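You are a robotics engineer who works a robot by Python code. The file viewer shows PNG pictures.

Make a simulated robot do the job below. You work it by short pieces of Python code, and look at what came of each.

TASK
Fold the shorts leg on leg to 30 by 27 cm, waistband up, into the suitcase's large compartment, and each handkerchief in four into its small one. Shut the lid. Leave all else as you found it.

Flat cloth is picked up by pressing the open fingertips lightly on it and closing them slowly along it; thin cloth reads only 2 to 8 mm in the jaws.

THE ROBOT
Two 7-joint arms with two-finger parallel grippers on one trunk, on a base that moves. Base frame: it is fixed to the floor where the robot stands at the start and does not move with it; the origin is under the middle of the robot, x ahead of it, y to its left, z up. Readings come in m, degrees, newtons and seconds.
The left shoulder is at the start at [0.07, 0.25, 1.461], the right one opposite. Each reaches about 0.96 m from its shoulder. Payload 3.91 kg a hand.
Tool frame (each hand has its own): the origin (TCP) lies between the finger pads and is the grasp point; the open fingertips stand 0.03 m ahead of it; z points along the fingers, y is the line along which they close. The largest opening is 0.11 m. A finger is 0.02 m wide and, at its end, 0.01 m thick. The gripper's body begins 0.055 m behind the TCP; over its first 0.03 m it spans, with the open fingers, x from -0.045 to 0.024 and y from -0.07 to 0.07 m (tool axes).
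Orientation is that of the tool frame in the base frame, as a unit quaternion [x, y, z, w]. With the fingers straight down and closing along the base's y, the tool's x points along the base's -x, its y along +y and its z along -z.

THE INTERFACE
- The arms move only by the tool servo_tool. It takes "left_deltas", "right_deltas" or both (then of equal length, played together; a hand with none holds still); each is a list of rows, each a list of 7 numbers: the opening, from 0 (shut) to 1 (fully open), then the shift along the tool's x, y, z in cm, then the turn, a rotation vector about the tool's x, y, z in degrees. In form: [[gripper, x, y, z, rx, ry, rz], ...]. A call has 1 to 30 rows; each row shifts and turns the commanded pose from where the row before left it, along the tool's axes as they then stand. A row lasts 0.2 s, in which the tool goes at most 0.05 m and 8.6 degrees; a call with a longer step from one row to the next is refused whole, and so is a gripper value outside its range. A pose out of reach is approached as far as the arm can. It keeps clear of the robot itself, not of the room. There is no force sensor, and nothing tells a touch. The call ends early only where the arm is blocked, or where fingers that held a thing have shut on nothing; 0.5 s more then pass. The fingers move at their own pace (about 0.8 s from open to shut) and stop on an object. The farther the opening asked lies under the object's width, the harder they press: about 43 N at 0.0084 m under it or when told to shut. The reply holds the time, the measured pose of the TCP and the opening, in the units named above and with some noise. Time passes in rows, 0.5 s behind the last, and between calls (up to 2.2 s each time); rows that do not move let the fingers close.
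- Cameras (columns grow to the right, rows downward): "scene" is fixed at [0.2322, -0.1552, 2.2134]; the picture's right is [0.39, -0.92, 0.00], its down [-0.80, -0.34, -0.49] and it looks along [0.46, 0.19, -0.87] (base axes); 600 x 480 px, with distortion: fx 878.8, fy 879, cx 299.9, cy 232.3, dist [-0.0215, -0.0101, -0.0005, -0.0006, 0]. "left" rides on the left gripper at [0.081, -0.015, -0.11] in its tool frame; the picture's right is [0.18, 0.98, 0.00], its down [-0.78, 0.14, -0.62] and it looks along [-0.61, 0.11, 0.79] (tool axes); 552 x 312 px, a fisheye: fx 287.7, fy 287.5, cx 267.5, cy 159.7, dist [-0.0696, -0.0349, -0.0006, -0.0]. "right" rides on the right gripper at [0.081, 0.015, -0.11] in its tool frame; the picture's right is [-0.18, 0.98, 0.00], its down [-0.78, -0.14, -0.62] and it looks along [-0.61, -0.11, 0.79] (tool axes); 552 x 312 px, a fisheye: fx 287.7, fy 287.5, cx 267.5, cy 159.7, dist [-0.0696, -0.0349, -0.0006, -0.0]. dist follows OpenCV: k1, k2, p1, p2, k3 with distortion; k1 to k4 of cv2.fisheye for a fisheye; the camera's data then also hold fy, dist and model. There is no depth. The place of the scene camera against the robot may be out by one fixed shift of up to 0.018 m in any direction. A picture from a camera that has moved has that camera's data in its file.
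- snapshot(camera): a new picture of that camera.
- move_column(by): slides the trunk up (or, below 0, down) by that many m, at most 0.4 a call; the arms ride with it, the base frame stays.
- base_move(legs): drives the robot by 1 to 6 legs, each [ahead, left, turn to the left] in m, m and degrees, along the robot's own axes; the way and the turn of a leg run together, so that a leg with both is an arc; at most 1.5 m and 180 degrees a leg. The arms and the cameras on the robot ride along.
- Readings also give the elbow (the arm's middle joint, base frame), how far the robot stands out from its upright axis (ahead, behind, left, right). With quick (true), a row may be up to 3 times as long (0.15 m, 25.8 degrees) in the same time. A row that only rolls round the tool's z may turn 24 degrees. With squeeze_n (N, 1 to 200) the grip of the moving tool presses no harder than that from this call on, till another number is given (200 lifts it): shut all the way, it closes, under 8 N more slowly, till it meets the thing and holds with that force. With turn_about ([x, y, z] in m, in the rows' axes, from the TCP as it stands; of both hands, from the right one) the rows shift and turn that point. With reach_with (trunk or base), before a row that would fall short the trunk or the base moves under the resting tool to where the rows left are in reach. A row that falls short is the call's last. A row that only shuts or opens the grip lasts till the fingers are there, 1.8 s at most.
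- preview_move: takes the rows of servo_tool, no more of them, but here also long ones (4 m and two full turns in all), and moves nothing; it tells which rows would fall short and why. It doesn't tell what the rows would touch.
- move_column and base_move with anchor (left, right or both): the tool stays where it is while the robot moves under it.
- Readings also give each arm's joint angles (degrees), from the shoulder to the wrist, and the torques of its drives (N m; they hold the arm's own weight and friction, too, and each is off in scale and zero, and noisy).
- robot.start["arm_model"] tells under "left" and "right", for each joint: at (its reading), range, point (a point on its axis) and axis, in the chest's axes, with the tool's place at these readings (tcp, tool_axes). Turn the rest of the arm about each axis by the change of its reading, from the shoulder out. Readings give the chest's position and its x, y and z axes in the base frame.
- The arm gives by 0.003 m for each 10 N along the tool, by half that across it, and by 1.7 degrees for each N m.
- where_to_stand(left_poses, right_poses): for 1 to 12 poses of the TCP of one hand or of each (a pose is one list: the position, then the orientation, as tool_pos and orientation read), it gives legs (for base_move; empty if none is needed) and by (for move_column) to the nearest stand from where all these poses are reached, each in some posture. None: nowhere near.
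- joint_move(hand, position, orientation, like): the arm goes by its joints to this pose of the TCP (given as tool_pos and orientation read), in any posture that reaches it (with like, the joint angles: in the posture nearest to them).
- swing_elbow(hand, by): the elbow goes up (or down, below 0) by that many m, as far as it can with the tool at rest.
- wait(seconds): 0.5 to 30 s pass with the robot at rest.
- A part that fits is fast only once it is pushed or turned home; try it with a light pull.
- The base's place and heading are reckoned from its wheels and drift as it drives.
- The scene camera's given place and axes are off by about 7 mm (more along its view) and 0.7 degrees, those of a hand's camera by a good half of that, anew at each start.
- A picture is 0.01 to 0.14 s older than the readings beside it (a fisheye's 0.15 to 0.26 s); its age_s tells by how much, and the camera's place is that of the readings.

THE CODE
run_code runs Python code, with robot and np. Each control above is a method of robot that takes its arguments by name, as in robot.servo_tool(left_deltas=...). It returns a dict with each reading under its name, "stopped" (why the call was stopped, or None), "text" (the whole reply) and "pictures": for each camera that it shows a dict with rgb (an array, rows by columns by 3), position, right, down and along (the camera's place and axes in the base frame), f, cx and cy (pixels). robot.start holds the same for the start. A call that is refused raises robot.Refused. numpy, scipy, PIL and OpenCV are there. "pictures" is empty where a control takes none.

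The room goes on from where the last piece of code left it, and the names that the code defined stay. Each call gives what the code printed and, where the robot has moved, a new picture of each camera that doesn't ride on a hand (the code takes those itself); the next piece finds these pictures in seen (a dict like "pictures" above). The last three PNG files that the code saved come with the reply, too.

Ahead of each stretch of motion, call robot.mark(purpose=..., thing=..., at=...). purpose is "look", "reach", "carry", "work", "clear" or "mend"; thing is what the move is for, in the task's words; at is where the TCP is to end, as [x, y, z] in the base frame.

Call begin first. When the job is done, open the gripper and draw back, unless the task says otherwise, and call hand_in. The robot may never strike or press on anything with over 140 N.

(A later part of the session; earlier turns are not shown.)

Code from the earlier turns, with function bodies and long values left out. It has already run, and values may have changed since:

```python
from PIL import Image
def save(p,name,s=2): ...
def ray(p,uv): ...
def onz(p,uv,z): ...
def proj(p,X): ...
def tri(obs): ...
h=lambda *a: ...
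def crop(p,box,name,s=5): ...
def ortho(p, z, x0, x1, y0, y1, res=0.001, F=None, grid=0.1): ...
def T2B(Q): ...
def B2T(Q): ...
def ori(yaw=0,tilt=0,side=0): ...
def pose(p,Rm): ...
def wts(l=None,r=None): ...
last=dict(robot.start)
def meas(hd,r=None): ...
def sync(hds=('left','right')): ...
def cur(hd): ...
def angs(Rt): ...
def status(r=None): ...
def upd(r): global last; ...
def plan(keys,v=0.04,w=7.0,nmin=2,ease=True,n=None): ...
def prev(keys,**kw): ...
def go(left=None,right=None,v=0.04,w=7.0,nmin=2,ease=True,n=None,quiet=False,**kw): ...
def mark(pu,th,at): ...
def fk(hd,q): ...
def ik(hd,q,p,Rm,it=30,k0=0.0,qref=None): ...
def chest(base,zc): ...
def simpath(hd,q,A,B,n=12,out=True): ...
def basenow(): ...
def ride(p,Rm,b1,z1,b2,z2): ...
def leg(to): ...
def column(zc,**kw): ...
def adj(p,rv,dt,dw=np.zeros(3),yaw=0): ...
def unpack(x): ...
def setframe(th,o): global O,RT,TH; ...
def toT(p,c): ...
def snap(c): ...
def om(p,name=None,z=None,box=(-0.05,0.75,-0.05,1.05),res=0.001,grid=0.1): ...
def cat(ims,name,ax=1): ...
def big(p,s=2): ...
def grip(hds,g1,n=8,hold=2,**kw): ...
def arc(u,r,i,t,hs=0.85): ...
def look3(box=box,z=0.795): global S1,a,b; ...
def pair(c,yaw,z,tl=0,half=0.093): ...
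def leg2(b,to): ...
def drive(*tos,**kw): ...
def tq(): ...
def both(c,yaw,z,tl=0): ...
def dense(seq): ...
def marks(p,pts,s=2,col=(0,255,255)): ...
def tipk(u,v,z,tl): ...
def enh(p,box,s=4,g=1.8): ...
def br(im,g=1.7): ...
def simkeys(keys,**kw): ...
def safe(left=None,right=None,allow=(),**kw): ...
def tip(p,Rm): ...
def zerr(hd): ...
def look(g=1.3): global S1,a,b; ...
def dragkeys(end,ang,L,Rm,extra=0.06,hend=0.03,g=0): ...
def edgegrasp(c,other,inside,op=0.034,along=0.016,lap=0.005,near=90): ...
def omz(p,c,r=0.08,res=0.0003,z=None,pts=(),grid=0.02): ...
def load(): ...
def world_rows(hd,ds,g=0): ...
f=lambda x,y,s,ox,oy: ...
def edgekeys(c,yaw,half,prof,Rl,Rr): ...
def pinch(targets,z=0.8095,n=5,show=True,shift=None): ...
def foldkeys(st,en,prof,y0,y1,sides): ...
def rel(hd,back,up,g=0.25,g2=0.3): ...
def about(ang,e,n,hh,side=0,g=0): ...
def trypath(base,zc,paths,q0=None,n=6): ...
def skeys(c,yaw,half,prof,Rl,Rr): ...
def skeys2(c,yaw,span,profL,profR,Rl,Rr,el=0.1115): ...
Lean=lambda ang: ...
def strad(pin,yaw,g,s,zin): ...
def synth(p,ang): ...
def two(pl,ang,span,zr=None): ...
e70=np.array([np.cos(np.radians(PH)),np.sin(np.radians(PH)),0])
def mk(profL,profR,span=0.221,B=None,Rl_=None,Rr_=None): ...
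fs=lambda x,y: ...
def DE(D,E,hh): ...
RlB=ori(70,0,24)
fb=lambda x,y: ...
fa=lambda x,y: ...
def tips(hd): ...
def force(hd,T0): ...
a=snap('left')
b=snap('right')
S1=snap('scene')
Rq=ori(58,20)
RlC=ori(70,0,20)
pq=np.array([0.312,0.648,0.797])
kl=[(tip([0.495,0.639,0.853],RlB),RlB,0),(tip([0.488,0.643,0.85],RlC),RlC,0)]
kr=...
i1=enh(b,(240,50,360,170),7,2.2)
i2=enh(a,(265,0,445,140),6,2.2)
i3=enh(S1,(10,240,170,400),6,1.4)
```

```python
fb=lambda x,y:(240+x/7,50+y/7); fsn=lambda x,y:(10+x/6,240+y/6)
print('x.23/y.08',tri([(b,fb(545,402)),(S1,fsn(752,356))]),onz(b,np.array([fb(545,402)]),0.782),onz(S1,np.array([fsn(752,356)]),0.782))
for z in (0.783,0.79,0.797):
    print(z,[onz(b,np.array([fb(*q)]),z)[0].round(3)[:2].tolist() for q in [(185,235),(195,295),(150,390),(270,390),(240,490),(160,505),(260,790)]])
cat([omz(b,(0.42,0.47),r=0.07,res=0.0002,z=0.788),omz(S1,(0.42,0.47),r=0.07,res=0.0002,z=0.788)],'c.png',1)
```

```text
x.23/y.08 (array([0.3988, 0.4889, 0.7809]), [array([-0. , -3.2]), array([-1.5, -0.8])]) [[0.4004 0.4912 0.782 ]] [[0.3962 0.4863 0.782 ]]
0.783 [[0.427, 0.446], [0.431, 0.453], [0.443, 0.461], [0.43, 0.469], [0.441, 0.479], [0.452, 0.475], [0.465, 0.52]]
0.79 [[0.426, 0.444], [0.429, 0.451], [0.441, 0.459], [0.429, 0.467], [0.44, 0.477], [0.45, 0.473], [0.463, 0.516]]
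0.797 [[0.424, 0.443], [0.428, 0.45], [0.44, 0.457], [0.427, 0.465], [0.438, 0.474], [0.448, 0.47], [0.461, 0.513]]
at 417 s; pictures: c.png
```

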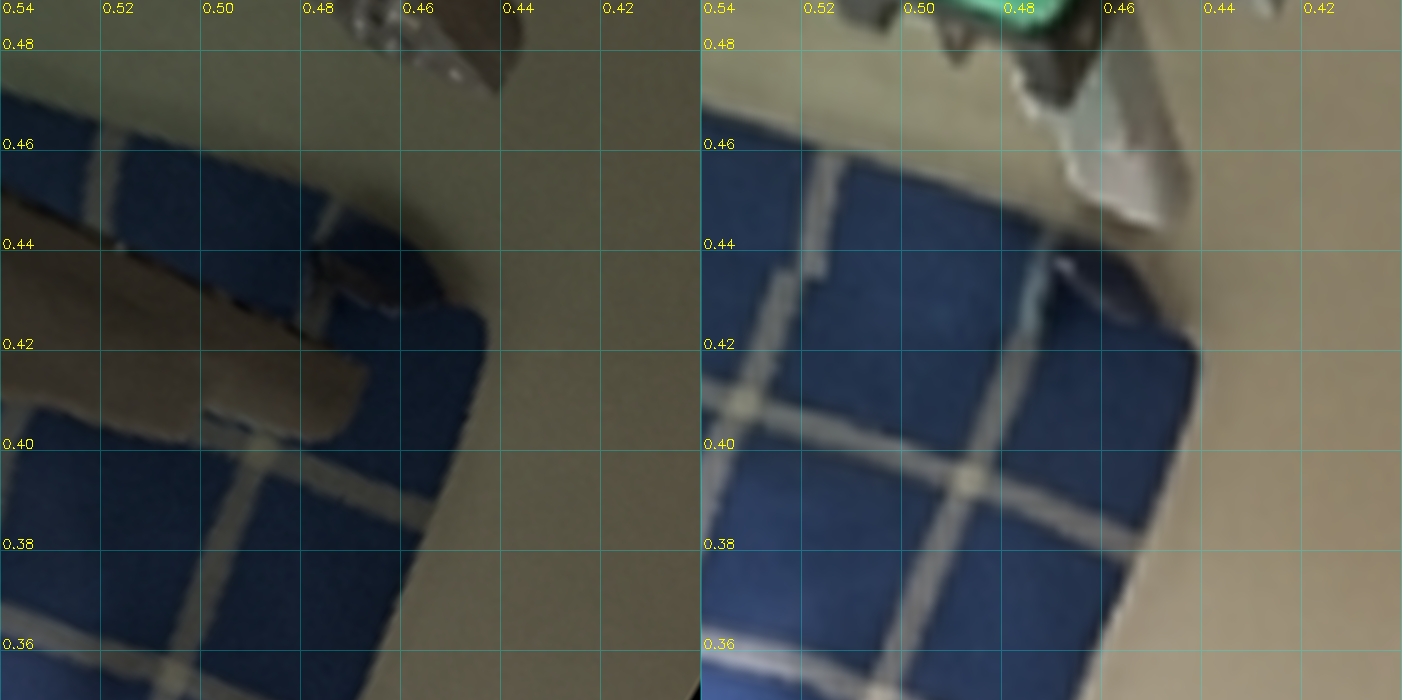

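```python
Rg=ori(65,0); pg=np.array([0.4365,0.4645,0.7845])
kr=[(tip(pg+[0,0,0.035],Rg),Rg,0.28),(tip(pg,Rg),Rg,0.28)]
mark('reach','blue handkerchief',kr[-1][0])
if safe(right=kr,v=0.022):
    pre=snap('right'); grip(['right'],0.0,n=3,hold=0); post=snap('right'); print(last['right_grip_width'])
    cat([enh(pre,(180,20,360,200),4,2.0),enh(post,(180,20,360,200),4,2.0)],'c.png',1)
```

```text
7 rows: every row is in reach
left T [0.4967 0.6391 0.8792] ang [69.9 -0.1 20.2] err mm [-0.9 -0.4  1. ] grip 0.0018 elbow [0.32 0.88 1.18] q [67.6, 3.4, -92.4, 47.8, -94.5, 89.8, -60.6]
right T [0.4361 0.4657 0.815 ] ang [65.2  0.   0.2] err mm [-0.4  1.2  0.5] grip 0.0305 elbow [0.27 0.24 1.25] q [78.8, 23.2, -124.5, 80.6, 84.2, -50.1, -6.3]
base [-0.1389  0.6539] -3.8 chest z 1.33 out [0.76, 0.29, 0.33, 0.48] t 418.9 stopped None
0.0022
at 425 s; pictures: scene, c.png
```

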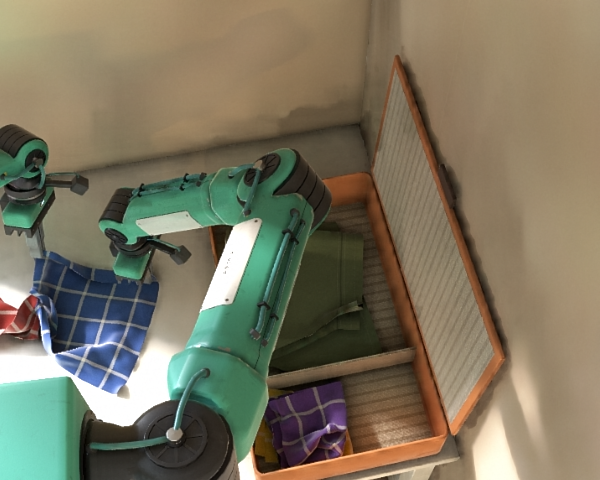

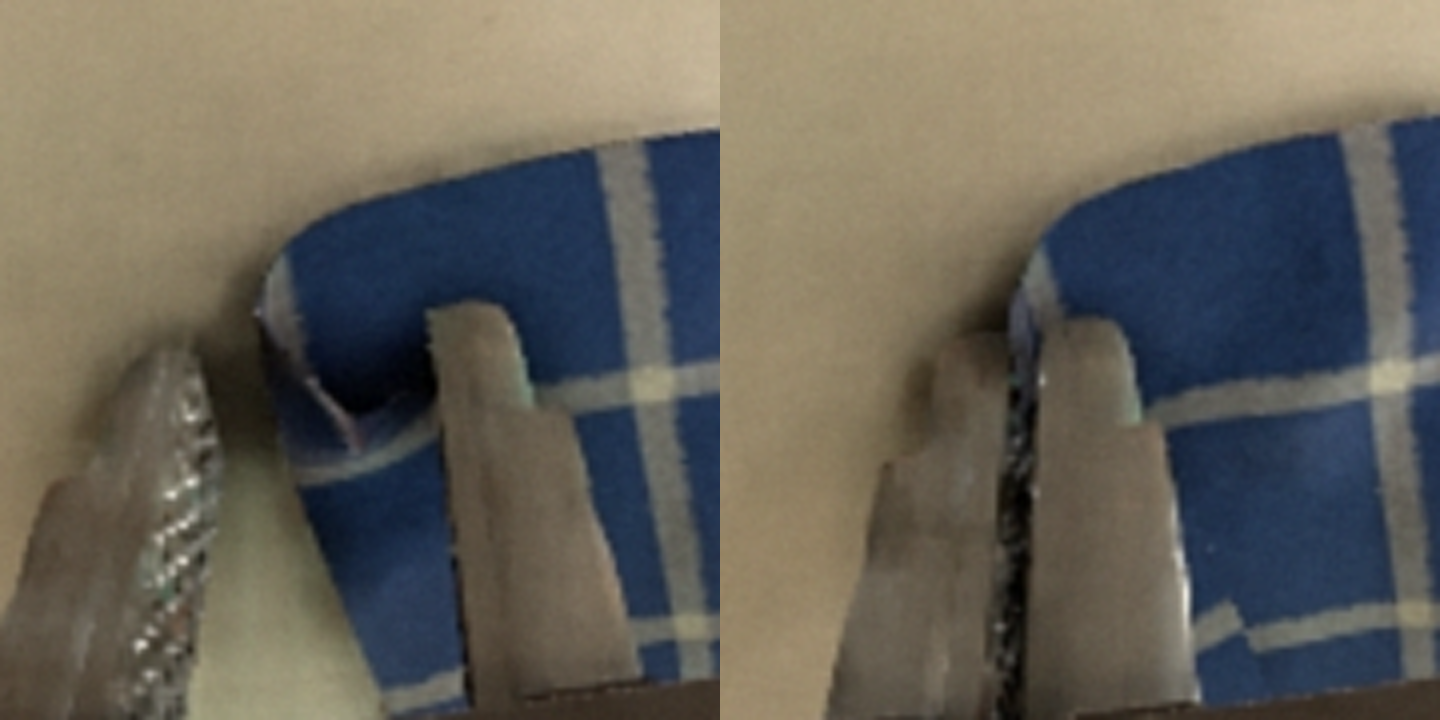

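```python
Rl=ori(70,-8); Rr=ori(68,-8)
Bk=np.array([0.352,0.685,0.783])
k1,k2=mk([(0.125,0.10),(0.055,0.16),(-0.02,0.20),(-0.055,0.205)],[(0.125,0.075),(0.04,0.165),(-0.055,0.235),(-0.105,0.255)],span=0.224,Rl_=[ori(70,-3,12),ori(70,-6,4),Rl,Rl],Rr_=[ori(66,-3),Rr,Rr,Rr])
k1[0]=(k1[0][0]-0.01*e70,)+k1[0][1:]; k2[0]=(k2[0][0]+0.004*e70,)+k2[0][1:]
mark('work','blue handkerchief',k1[-1][0])
safe(left=k1,right=k2,v=0.028)
look(1.2); cat([enh(S1,(0,260,200,440),5,1.3)],'c.png',0)
```

```text
16 rows: every row is in reach
left T [0.3015 0.7073 1.0183] ang [69.9 -8.   0.3] err mm [-0.2 -0.4  0.6] grip 0.0018 elbow [0.28 1.1  1.22] q [70.5, 36.6, -88.9, 120.9, -105.7, 81.7, -22.1]
right T [0.1823 0.5259 1.0675] ang [68.  -7.9  0.2] err mm [ 0.1  0.8 -0.2] grip 0.0022 elbow [0.26 0.21 1.39] q [100.7, 27.0, -115.2, 137.1, 86.4, -75.5, 36.1]
base [-0.1389  0.6539] -3.8 chest z 1.3315 out [0.5, 0.29, 0.54, 0.5] t 429.3 stopped None
at 429 s; pictures: scene, a.png, c.png
```

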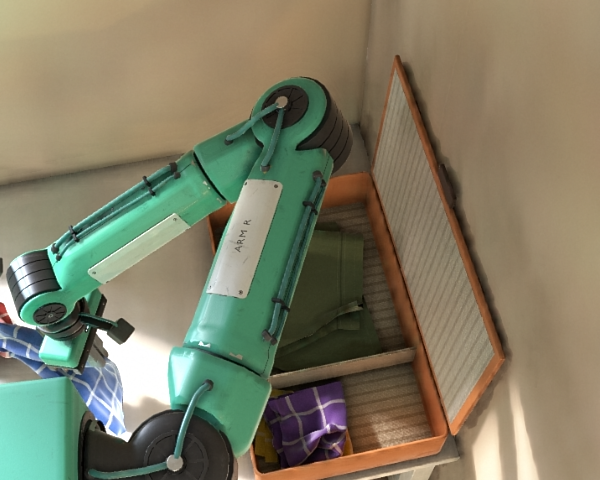

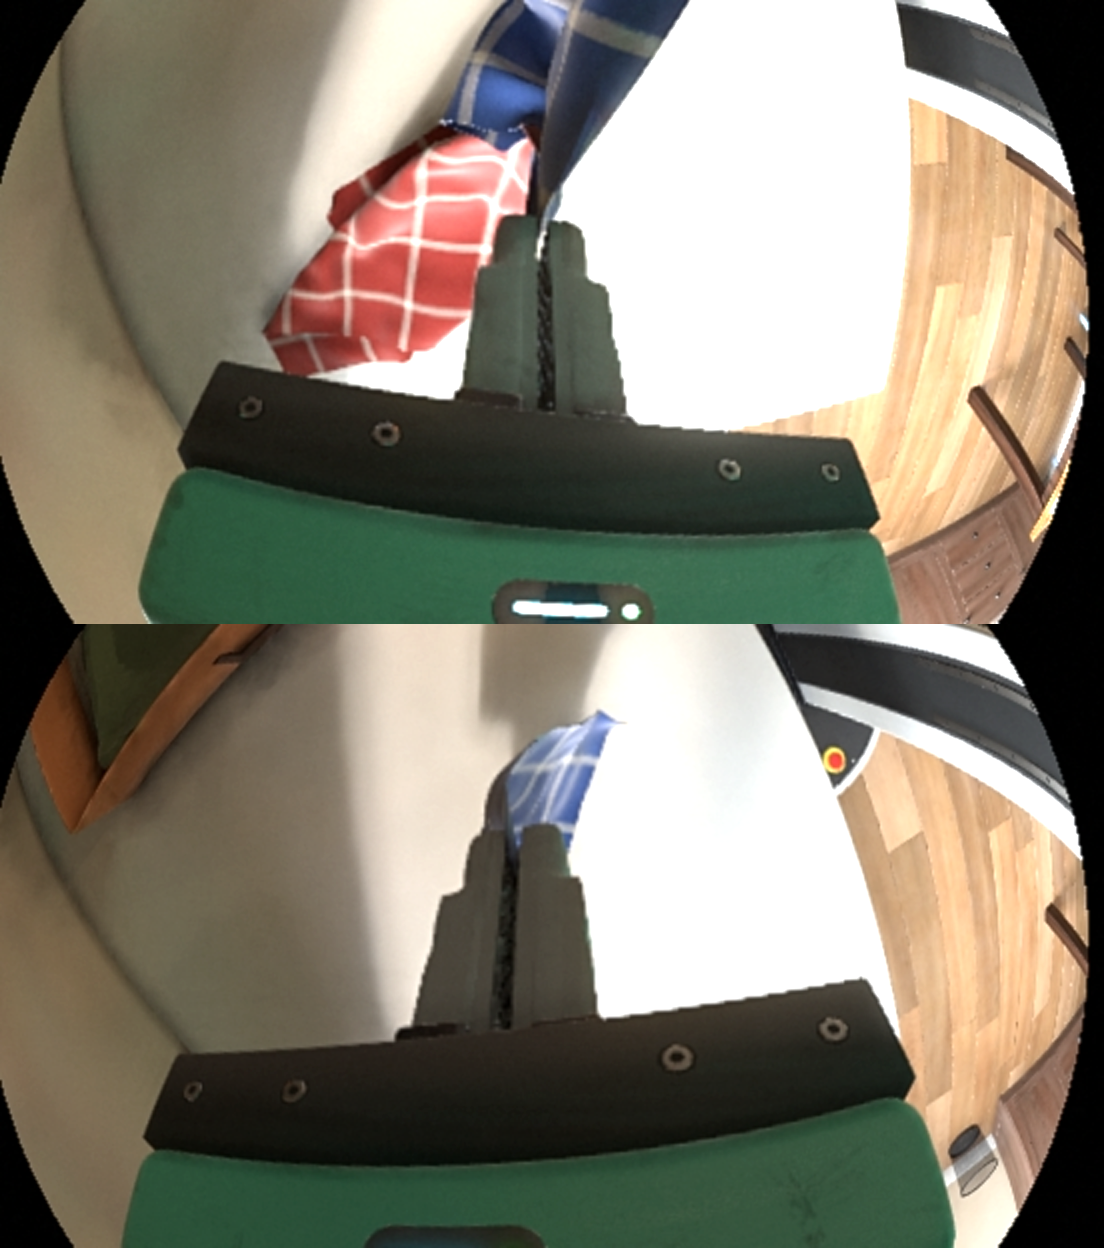

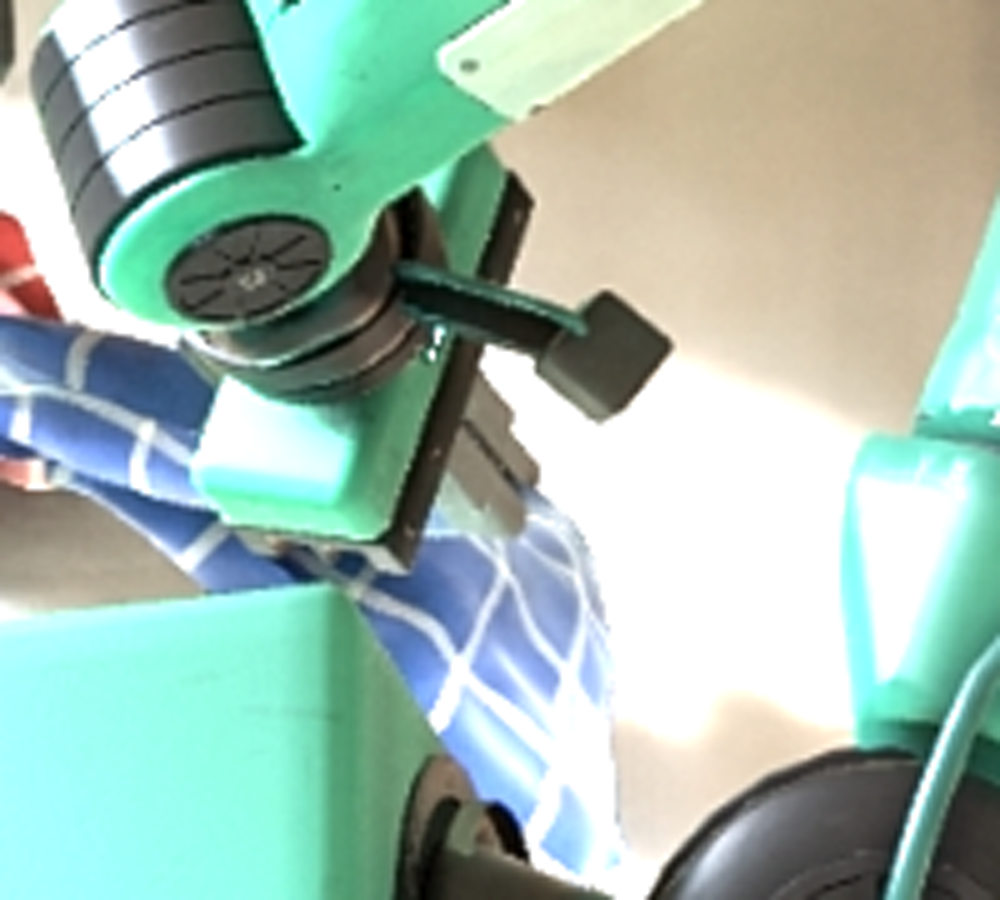

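```python
cat([enh(a,(200,0,330,125),8,1.5)],'c.png',0)
Kt=tips('left'); print(Kt)
for dz in (0.03,0.06,0.09,0.12,0.15): print(dz,(proj(a,np.array([Kt+[0,0,-dz]+0.012*e70]))[0]*2).round(0), onz(a,np.array([h(522,143)]),Kt[2]-dz)[0].round(3))
om(a,'o.png',box=(0.15,0.7,0.5,1.05),res=0.0006,grid=0.05)
```

```text
[0.3003 0.7038 0.988 ]
0.03 [531. 241.] [0.301 0.68  0.958]
0.06 [529. 213.] [0.302 0.686 0.928]
0.09 [528. 190.] [0.303 0.693 0.898]
0.12 [527. 173.] [0.304 0.699 0.868]
0.15 [526. 158.] [0.305 0.706 0.838]
at 429 s; pictures: c.png, o.png
```

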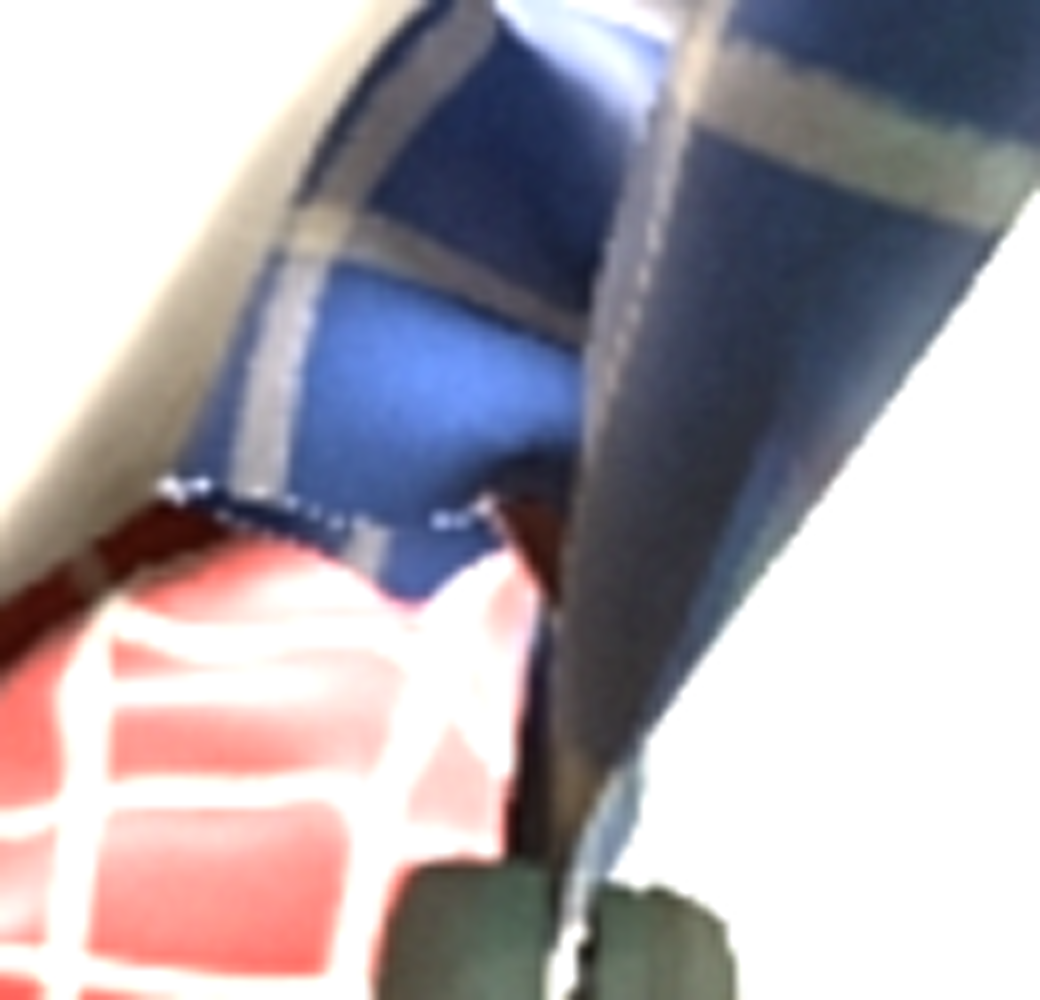

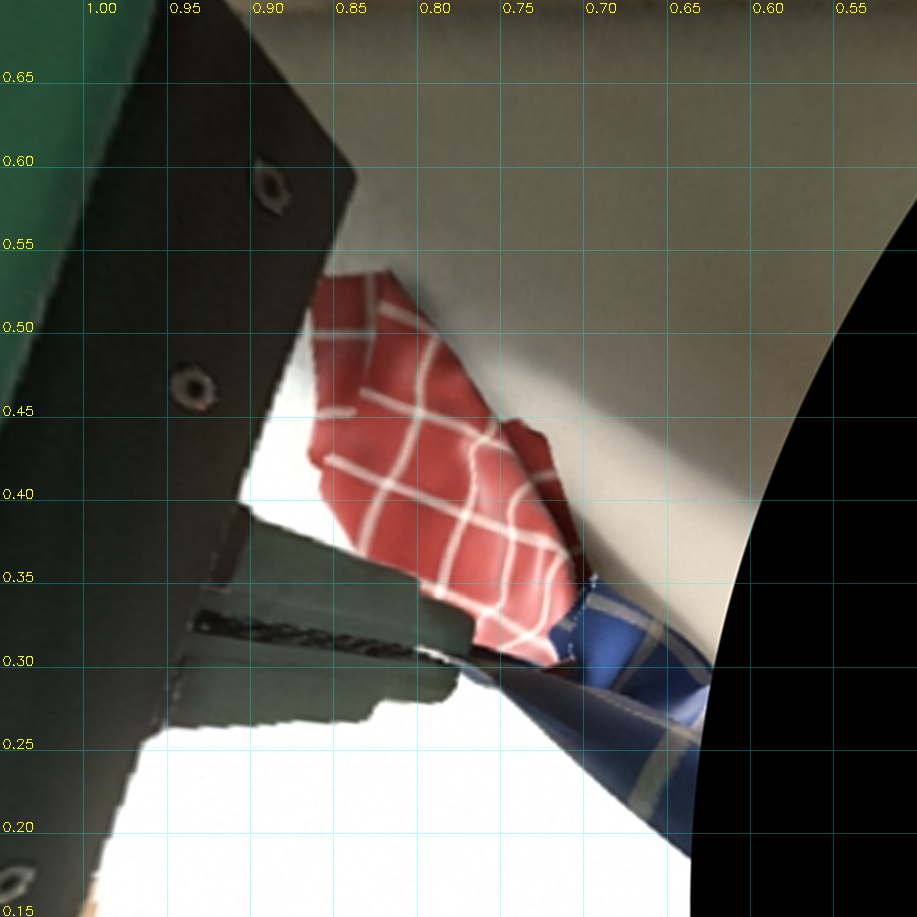

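```python
Bk=np.array([0.356,0.680,0.783])
pL=[(-0.05,0.18),(-0.01,0.15),(0.035,0.12),(0.08,0.098),(0.125,0.08),(0.158,0.07)]; pR=[(-0.10,0.208),(-0.045,0.168),(0.025,0.13),(0.09,0.095),(0.15,0.055),(0.19,0.008)]
k1,k2=mk(pL,pR,span=0.224,Rl_=[Rl,Rl,ori(70,-6,4),ori(70,-4,10),ori(70,-2,17),ori(70,0,22)],Rr_=[Rr]*6)
mark('work','blue handkerchief',k2[-1][0])
if safe(left=k1,right=k2,v=0.028,quiet=True):
    S1=snap('scene'); a=snap('left'); b=snap('right'); cat([enh(S1,(0,220,200,410),5,1.3),enh(a,(230,0,430,190),5,1.5)],'c.png',1) if False else cat([enh(S1,(0,220,190,410),5,1.3),enh(a,(230,0,420,190),5,1.5)],'c.png',1)
    status()
```

```text
16 rows: every row is in reach
left T [0.5153 0.6209 0.8807] ang [70.  -0.1 22.3] err mm [ 0.2 -1.2 -0.1] grip 0.0018 elbow [0.31 0.83 1.18] q [68.1, -4.3, -92.5, 33.2, -92.9, 91.7, -67.3]
right T [0.464  0.4198 0.8218] ang [68.  -7.7  0.2] err mm [0.7 0.9 1.1] grip 0.0022 elbow [0.27 0.24 1.25] q [78.6, 22.9, -123.3, 73.6, 86.8, -58.3, -16.3]
base [-0.1389  0.6539] -3.8 chest z 1.3306 out [0.79, 0.29, 0.31, 0.48] t 433.7 stopped None
at 434 s; pictures: scene, c.png
```

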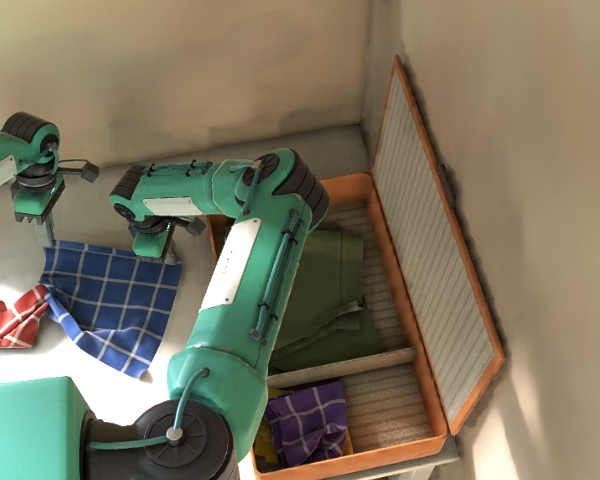

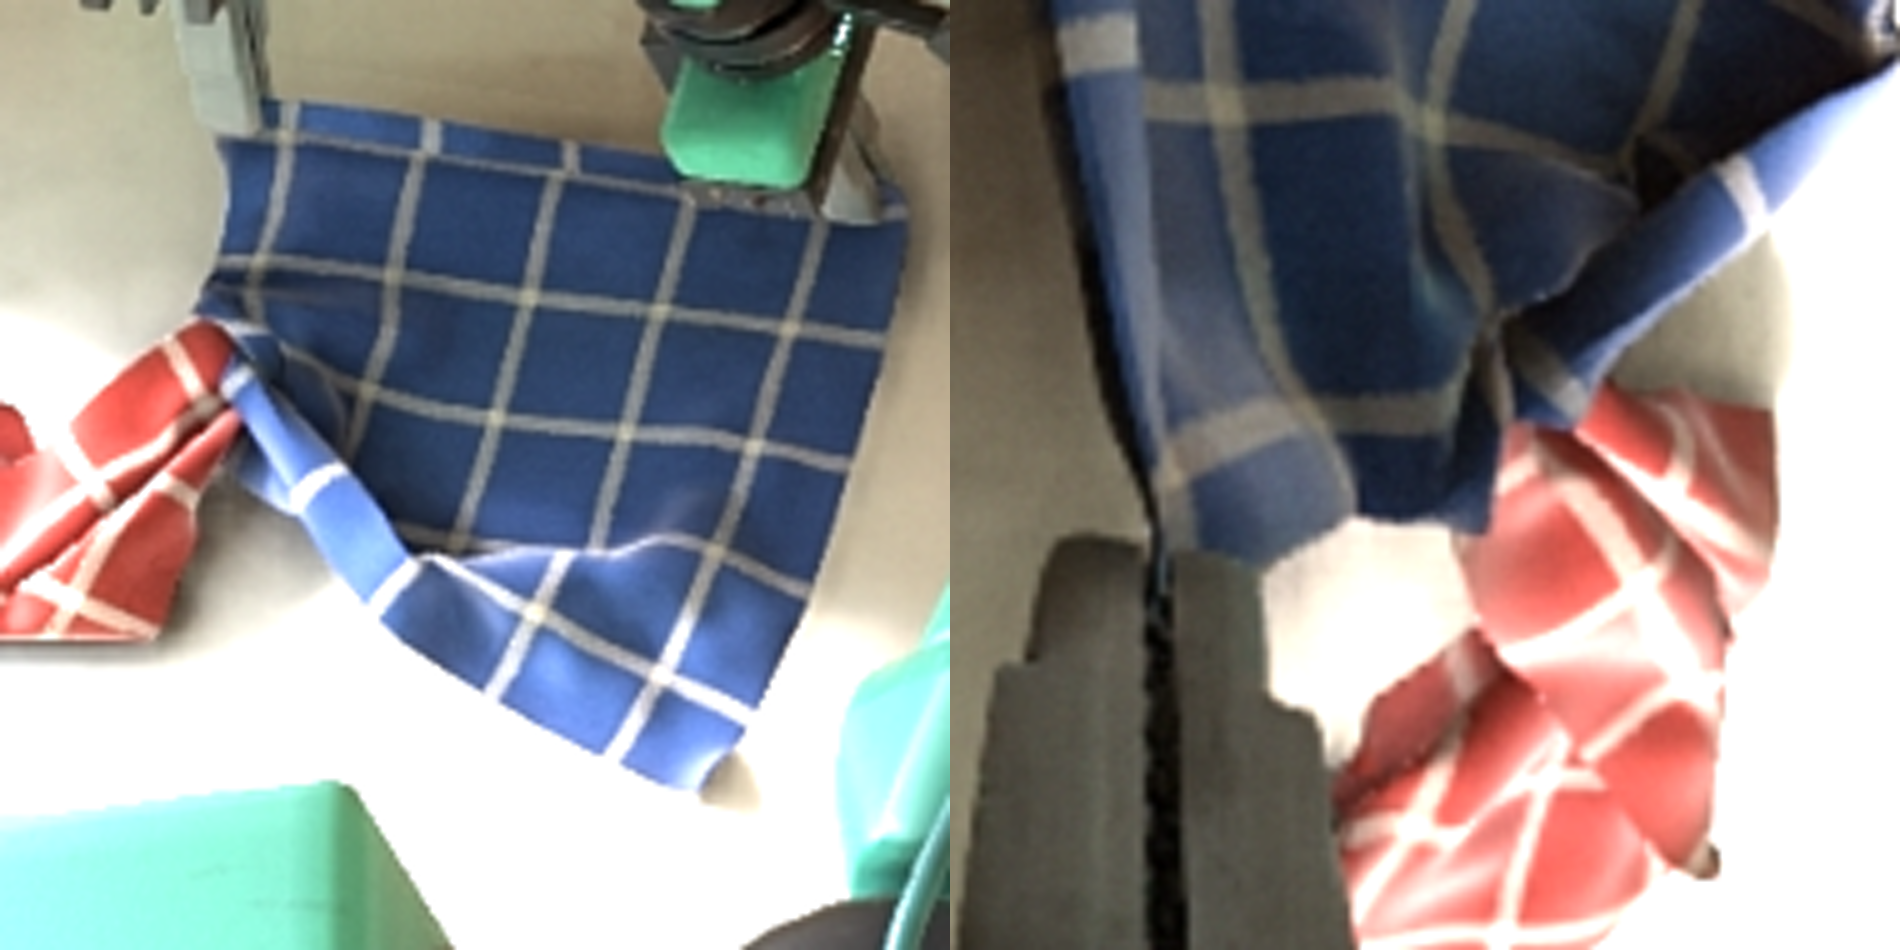

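```python
p0=tips('right'); R1=ori(60,-4); R2=ori(25,8); R3=ori(-10,15)
kr=[(tip(p0+[0,0,0.004],Rr),Rr,0.22),(tip(p0+[-0.005,0.003,0.05],R1),R1,0.3),(tip([0.385,0.55,0.885],R2),R2,0.35),(tip([0.355,0.69,0.875],R3),R3,0.4)]
mark('reach','red handkerchief, hooked tip',kr[-1][0])
safe(right=kr,v=0.035,w=8)
look(1.2)
```

```text
13 rows: every row is in reach
left T [0.5154 0.6219 0.8814] ang [70.   0.  22.3] err mm [ 0.3 -0.2  0.6] grip 0.0018 elbow [0.31 0.83 1.18] q [68.2, -4.2, -92.6, 33.4, -92.9, 91.8, -67.2]
right T [0.3473 0.6926 0.9057] ang [-10.2  15.    0. ] err mm [-0.1  1.3  1.7] grip 0.0437 elbow [0.3  0.36 1.23] q [76.5, 5.1, -112.4, 97.2, 57.1, -73.4, 109.2]
base [-0.139   0.6539] -3.8 chest z 1.3302 out [0.79, 0.29, 0.31, 0.34] t 436.8 stopped None
at 437 s; pictures: scene, a.png
```

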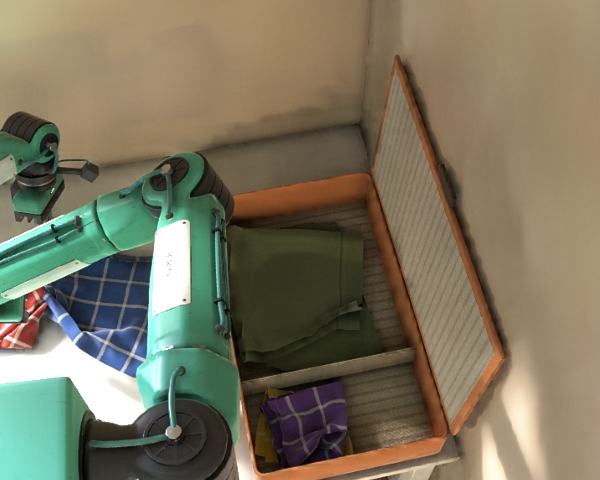

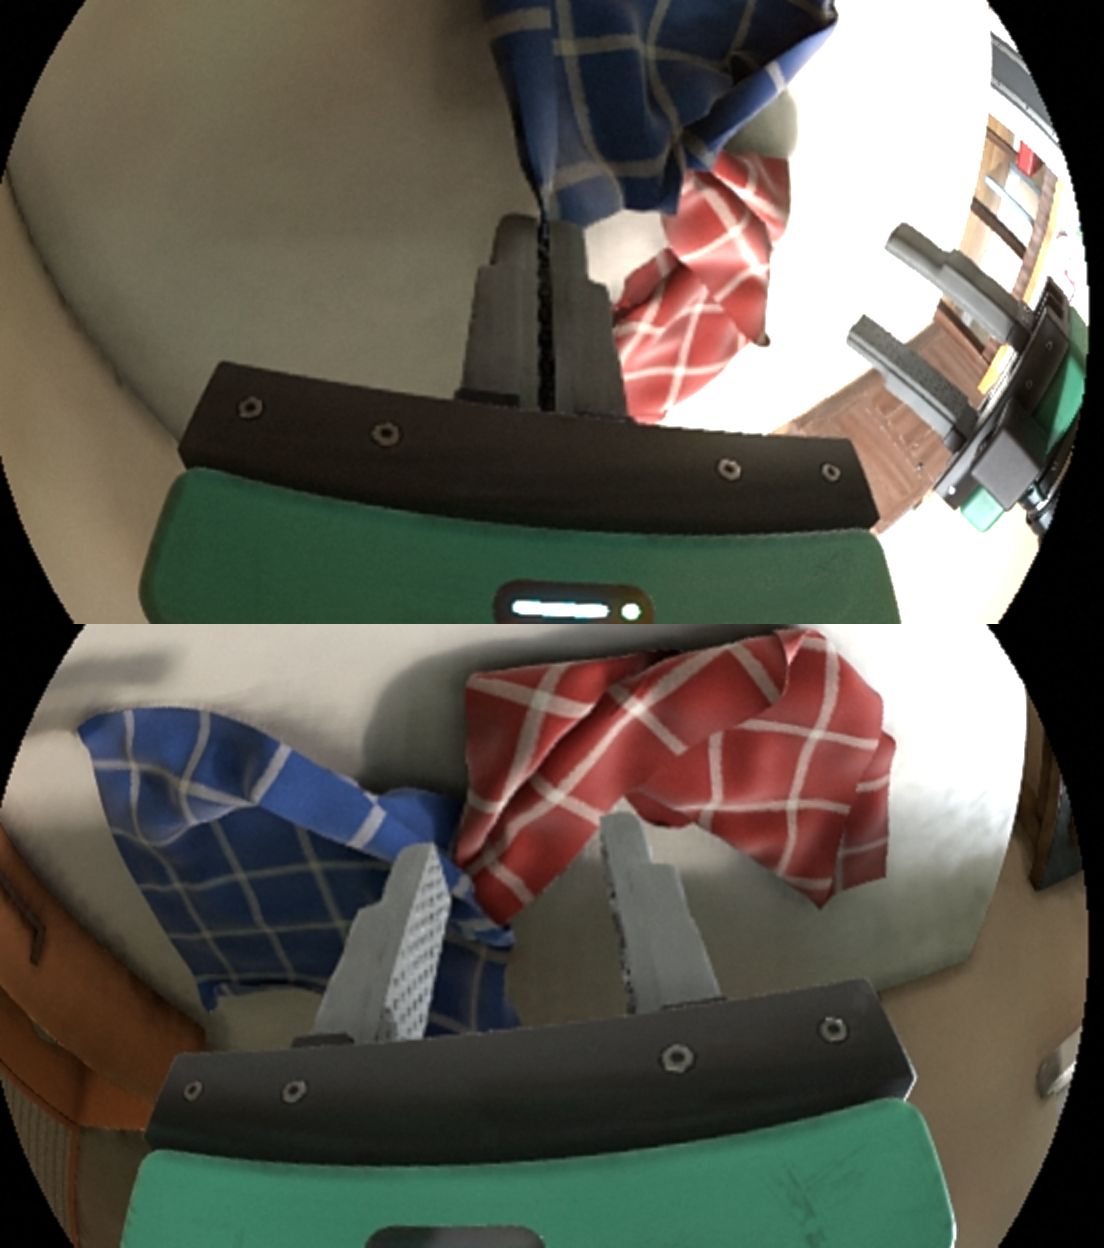

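```python
cat([enh(b,(200,0,400,190),6,1.3)],'c.png',0)
Image.fromarray(enh(a,(310,60,420,190),8,1.2)).save('d.png')
```

```text
at 437 s; pictures: c.png, d.png
```

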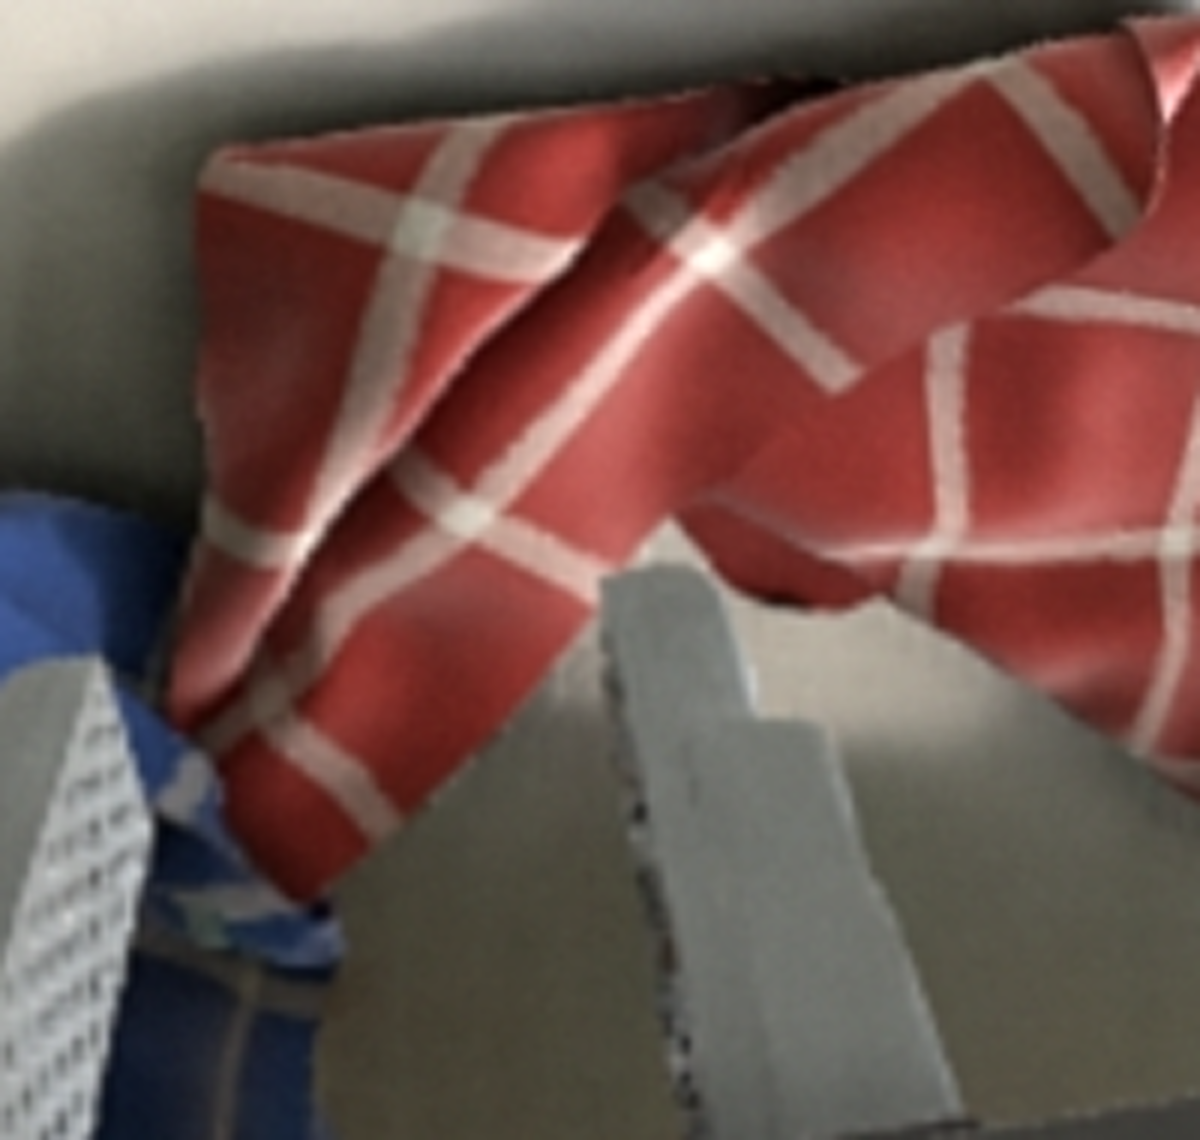

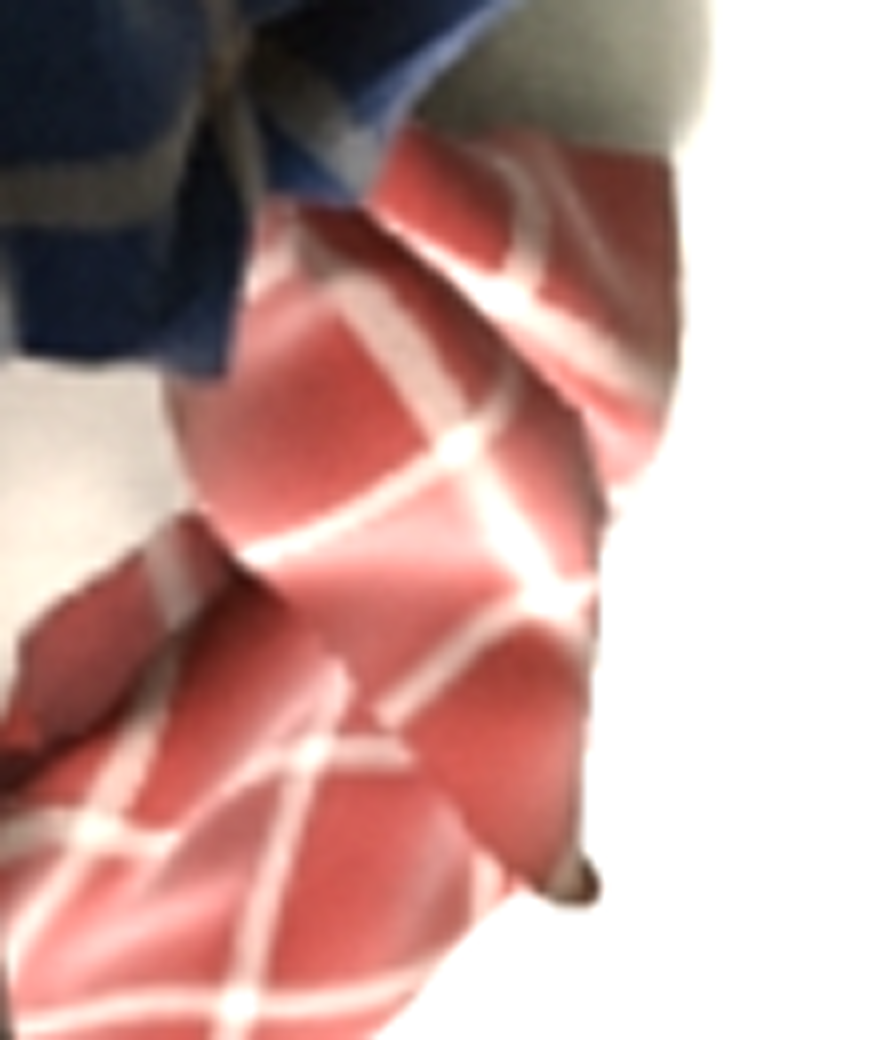

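```python
fb=lambda x,y:(200+x/6,y/6); fa=lambda x,y:(310+x/8,60+y/8)
for nm,p1,p2 in [('.08,.03',(465,517),(458,445)),('.13,.03',(712,255),(555,598)),('hem.08',(600,592),(240,560)),('hem.13',(850,385),(385,725)),('.03,.03',(268,705),(300,235)),('ridge .08',(305,548),(512,298)),('foldtip',(210,160),(670,160))]:
    X,res=tri([(b,fb(*p1)),(a,fa(*p2))]); print(nm,X.round(3),np.round(res,1).tolist())
print(tips('left'))
```

```text
.08,.03 [0.391 0.694 0.808] [[2.3, 0.9], [0.7, -1.9]]
.13,.03 [0.365 0.735 0.802] [[1.7, 0.8], [0.4, -1.2]]
hem.08 [0.419 0.706 0.8  ] [[2.3, 1.1], [0.6, -2.2]]
hem.13 [0.393 0.749 0.799] [[1.4, 0.8], [0.3, -1.2]]
.03,.03 [0.416 0.655 0.807] [[2.9, 0.9], [1.2, -2.9]]
ridge .08 [0.386 0.672 0.81 ] [[2.2, 0.7], [0.7, -1.7]]
foldtip [0.336 0.679 0.787] [[2.0, 0.4], [0.6, -1.2]]
[0.5045 0.626  0.853 ]
at 437 s; pictures: none, as the robot has not moved
```

```python
hemp=np.array([0.4235,0.698]); inw=np.array([-0.85,-0.53])
Rg=ori(-45,5,-6); print('z',Rg[:,2],'y',Rg[:,1])
op=0.04; c_=hemp+inw*(op/2-0.005); pg=np.array([c_[0],c_[1],0.785])
kr=[(tip(pg-0.04*Rg[:,2],Rg),Rg,op/0.11),(tip(pg,Rg),Rg,op/0.11)]
print(pg,simkeys(dict(right=kr),v=0.022)); r=prev(dict(right=kr),v=0.022)
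Kt=tips('left'); dirp=np.array([np.cos(np.radians(163)),np.sin(np.radians(163)),-0.06]); dirp/=np.linalg.norm(dirp); Rp=ori(0,10)
kp=[(tip(Kt+0.17*dirp,Rp),Rp,0),(tip(Kt+0.34*dirp,Rp),Rp,0)]
print(simkeys(dict(right=kr+kp),v=0.03)); r=prev(dict(right=kr+kp),v=0.03)
```

```text
z [-0.012  -0.1353 -0.9907] y [ 0.7032  0.7032 -0.1045]
[0.4108 0.69   0.785 ] {'right': {'minv': np.float64(0.36), 'minz': np.float64(1.159), 'err': np.float64(0.0), 'q': [65.0, -3.0, -107.0, 62.0, 71.0, -73.0, 114.0], 'bad': []}}
9 rows: right hand would fall short: row 4, 5 (row 4: the arm would meet the other arm; short by 0.006 m and 3.0 degrees; another posture of the arm reaches the last pose; with reach_with the robot looks for a place from which the rows are in reach)
{'right': {'minv': np.float64(0.339), 'minz': np.float64(1.16), 'err': np.float64(0.0), 'q': [67.0, -1.0, -118.0, 107.0, 49.0, -78.0, 117.0], 'bad': []}}
21 rows: right hand would fall short: row 4, 5 (row 4: the arm would meet the other arm; short by 0.007 m and 3.0 degrees; another posture of the arm reaches the last pose; with reach_with the robot looks for a place from which the rows are in reach)
at 437 s; pictures: scene
```

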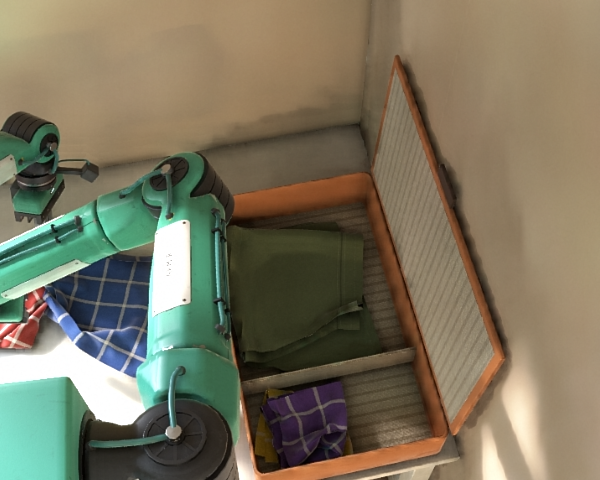

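```python
for yw,tl,sd in [(-45,0,12),(-45,-5,15),(-40,0,18)]:
    Rg=ori(yw,tl,sd)
    c_=hemp+inw*(op/2-0.005); pg=np.array([c_[0],c_[1],0.783+op/2*np.sin(np.radians(sd))+0.002])
    kr=[(tip(pg+[-0.012,-0.005,0.035],Rg),Rg,op/0.11),(tip(pg,Rg),Rg,op/0.11)]
    print((yw,tl,sd),Rg[:,2].round(2),pg,simkeys(dict(right=kr),v=0.022)); r=prev(dict(right=kr+kp),v=0.03)
    if 'every row' in r['text']: break
```

```text
(-45, 0, 12) [ 0.15  0.15 -0.98] [0.4108 0.69   0.7892] {'right': {'minv': np.float64(0.321), 'minz': np.float64(1.149), 'err': np.float64(0.0), 'q': [63.0, 8.0, -104.0, 77.0, 60.0, -58.0, 121.0], 'bad': []}}
21 rows: every row is in reach
at 437 s; pictures: scene
```

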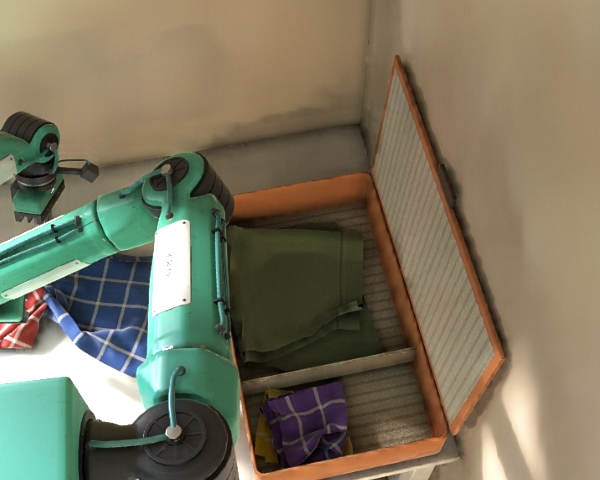

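```python
pg[2]=0.7875; kr=[(tip(pg+[-0.008,-0.003,0.035],Rg),Rg,op/0.11),(tip(pg,Rg),Rg,op/0.11)]
mark('reach','red handkerchief, hooked tip',kr[-1][0])
if safe(right=kr,v=0.022,quiet=True):
    print(load()); pre=snap('right'); grip(['right'],0.0,n=3,hold=0); post=snap('right'); print(last['right_grip_width'])
    cat([enh(pre,(160,20,380,200),4,1.4),enh(post,(160,20,380,200),4,1.4)],'c.png',1)
T0=tq()
```

```text
9 rows: every row is in reach
{'left': [-0.0, -0.2, 0.8], 'right': [0.5, 1.0, 3.3]}
0.0025
at 446 s; pictures: scene, c.png
```

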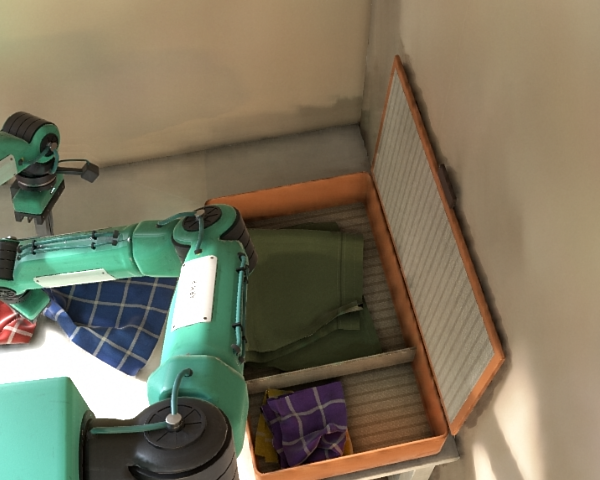

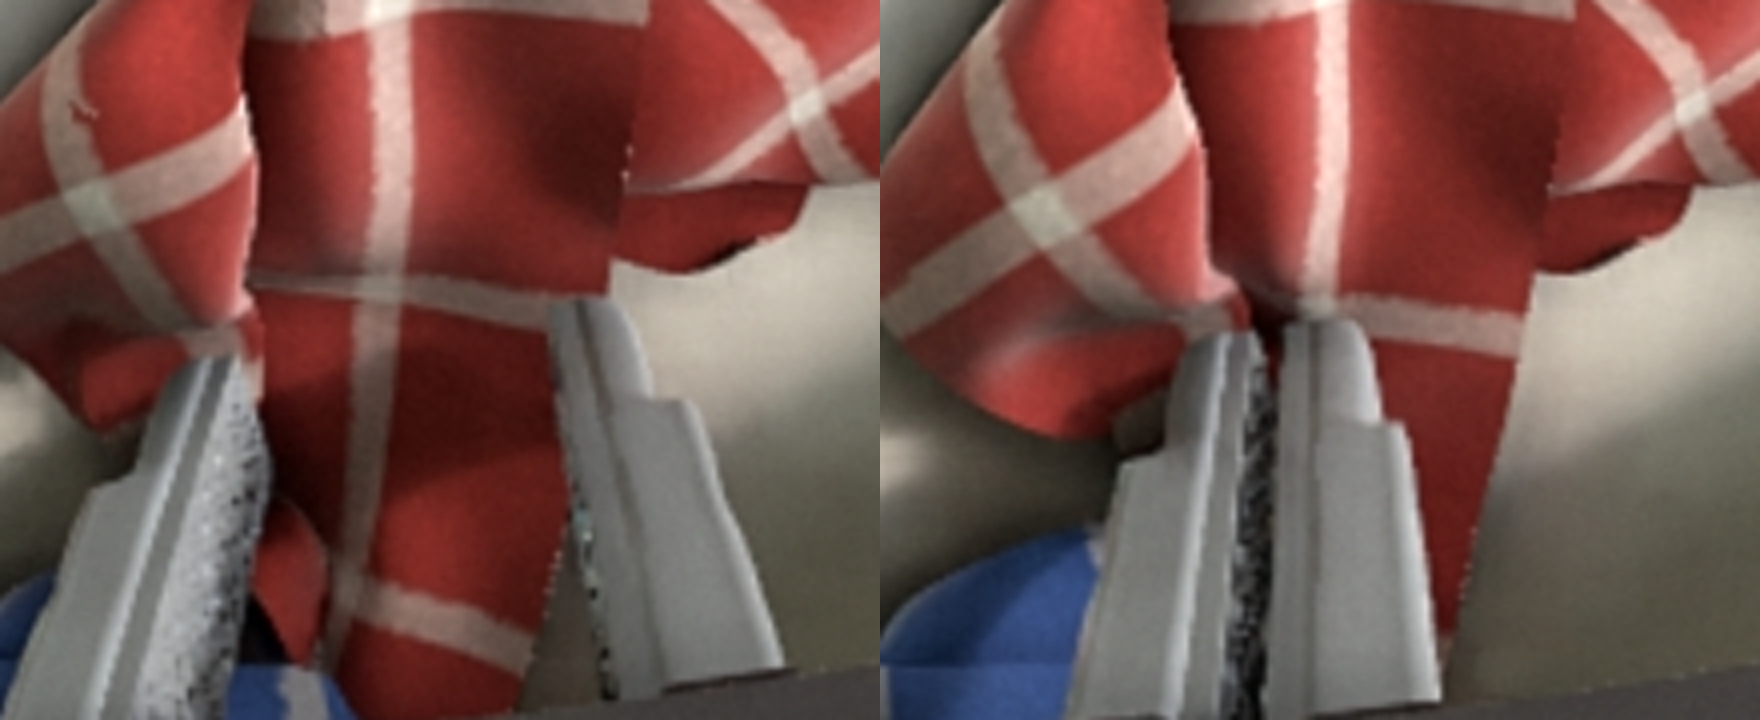

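```python
Rp0=ori(-25,5,6); Rp=ori(-10,10)
mark('work','red handkerchief, hooked tip',tip(Kt+0.31*dirp,Rp))
safe(right=[(tip(pg+[-0.02,-0.003,0.03],ori(-38,2,10)),ori(-38,2,10),0),(tip(Kt+0.15*dirp,Rp0),Rp0,0)],v=0.02,quiet=True)
T0=tq(); print(load(),last['right_grip_width'])
for s,n_ in ((0.18,3),(0.21,3)):
    r=go(right=[(tip(Kt+s*dirp,Rp),Rp,0)],n=n_,ease=False,quiet=True)
    print(s,force('left',T0)[1],force('right',T0)[1],load(),last['left_grip_width'],last['right_grip_width'],r['stopped'])
    if r['stopped'] or abs(load()['left'][0])>12: break
a=snap('left'); b=snap('right'); cat([enh(b,(160,0,400,200),4,1.5),enh(a,(220,0,460,180),4,1.6)],'c.png',0)
```

```text
6 rows: every row is in reach
{'left': [0.0, -0.1, 0.4], 'right': [1.6, 0.6, 1.5]} 0.0018
STOPPED time_s: 448.0
left_tool_pos: [0.7609, 0.5674, 0.8814]
left_orientation: [0.783, -0.592, -0.117, 0.154]
left_grip_width: 0.0018
left_joint angles: [68.1, -4.4, -92.6, 33.0, -93.0, 91.7, -67.4]
left_joint torques: [28.03, -4.38, 5.58, 0.52, 0.34, 0.65, 0.08]
left_elbow: [0.4779, 0.614, 1.1831]
right_tool_pos: [0.5752, 0.5051, 0.8727]
right_orientation: [-0.218, 0.972, 0.021, 0.083]
right_grip_width: 0.001
right_joint angles: [73.2, 7.1, -113.4, 96.4, 58.6, -70.1, 107.1]
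right_joint torques: [20.05, -1.08, 8.85, 4.25, 0.01, -0.1, 0.22]
right_elbow: [0.74, 0.2112, 1.2089]
right joints allow a turn about the tool's z of: [120.0, -290.0]
trunk travel left (down, up): [-0.767, 0.173]
robot x, y, heading: [0.2111, 0.2113, 31.9]
stands out: [0.79, 0.29, 0.31, 0.35]
chest position: [0.2149, 0.2166, 1.3313]
chest axes: [[0.8502, 0.5264, -0.0043], [-0.5264, 0.8502, -0.0002], [0.0036, 0.0024, 1.0]]
stopped in row 3 (right hand): the held thing left the tool; the commanded pose is now the measured one
0.18 1.1 2.4 {'left': [0.3, 0.1, 0.6], 'right': [0.0, 0.0, 0.0]} 0.0018 0.001 stopped in row 3 (right hand): the held thing left the tool; the commanded pose is now the measured one
at 448 s; pictures: scene, c.png
```

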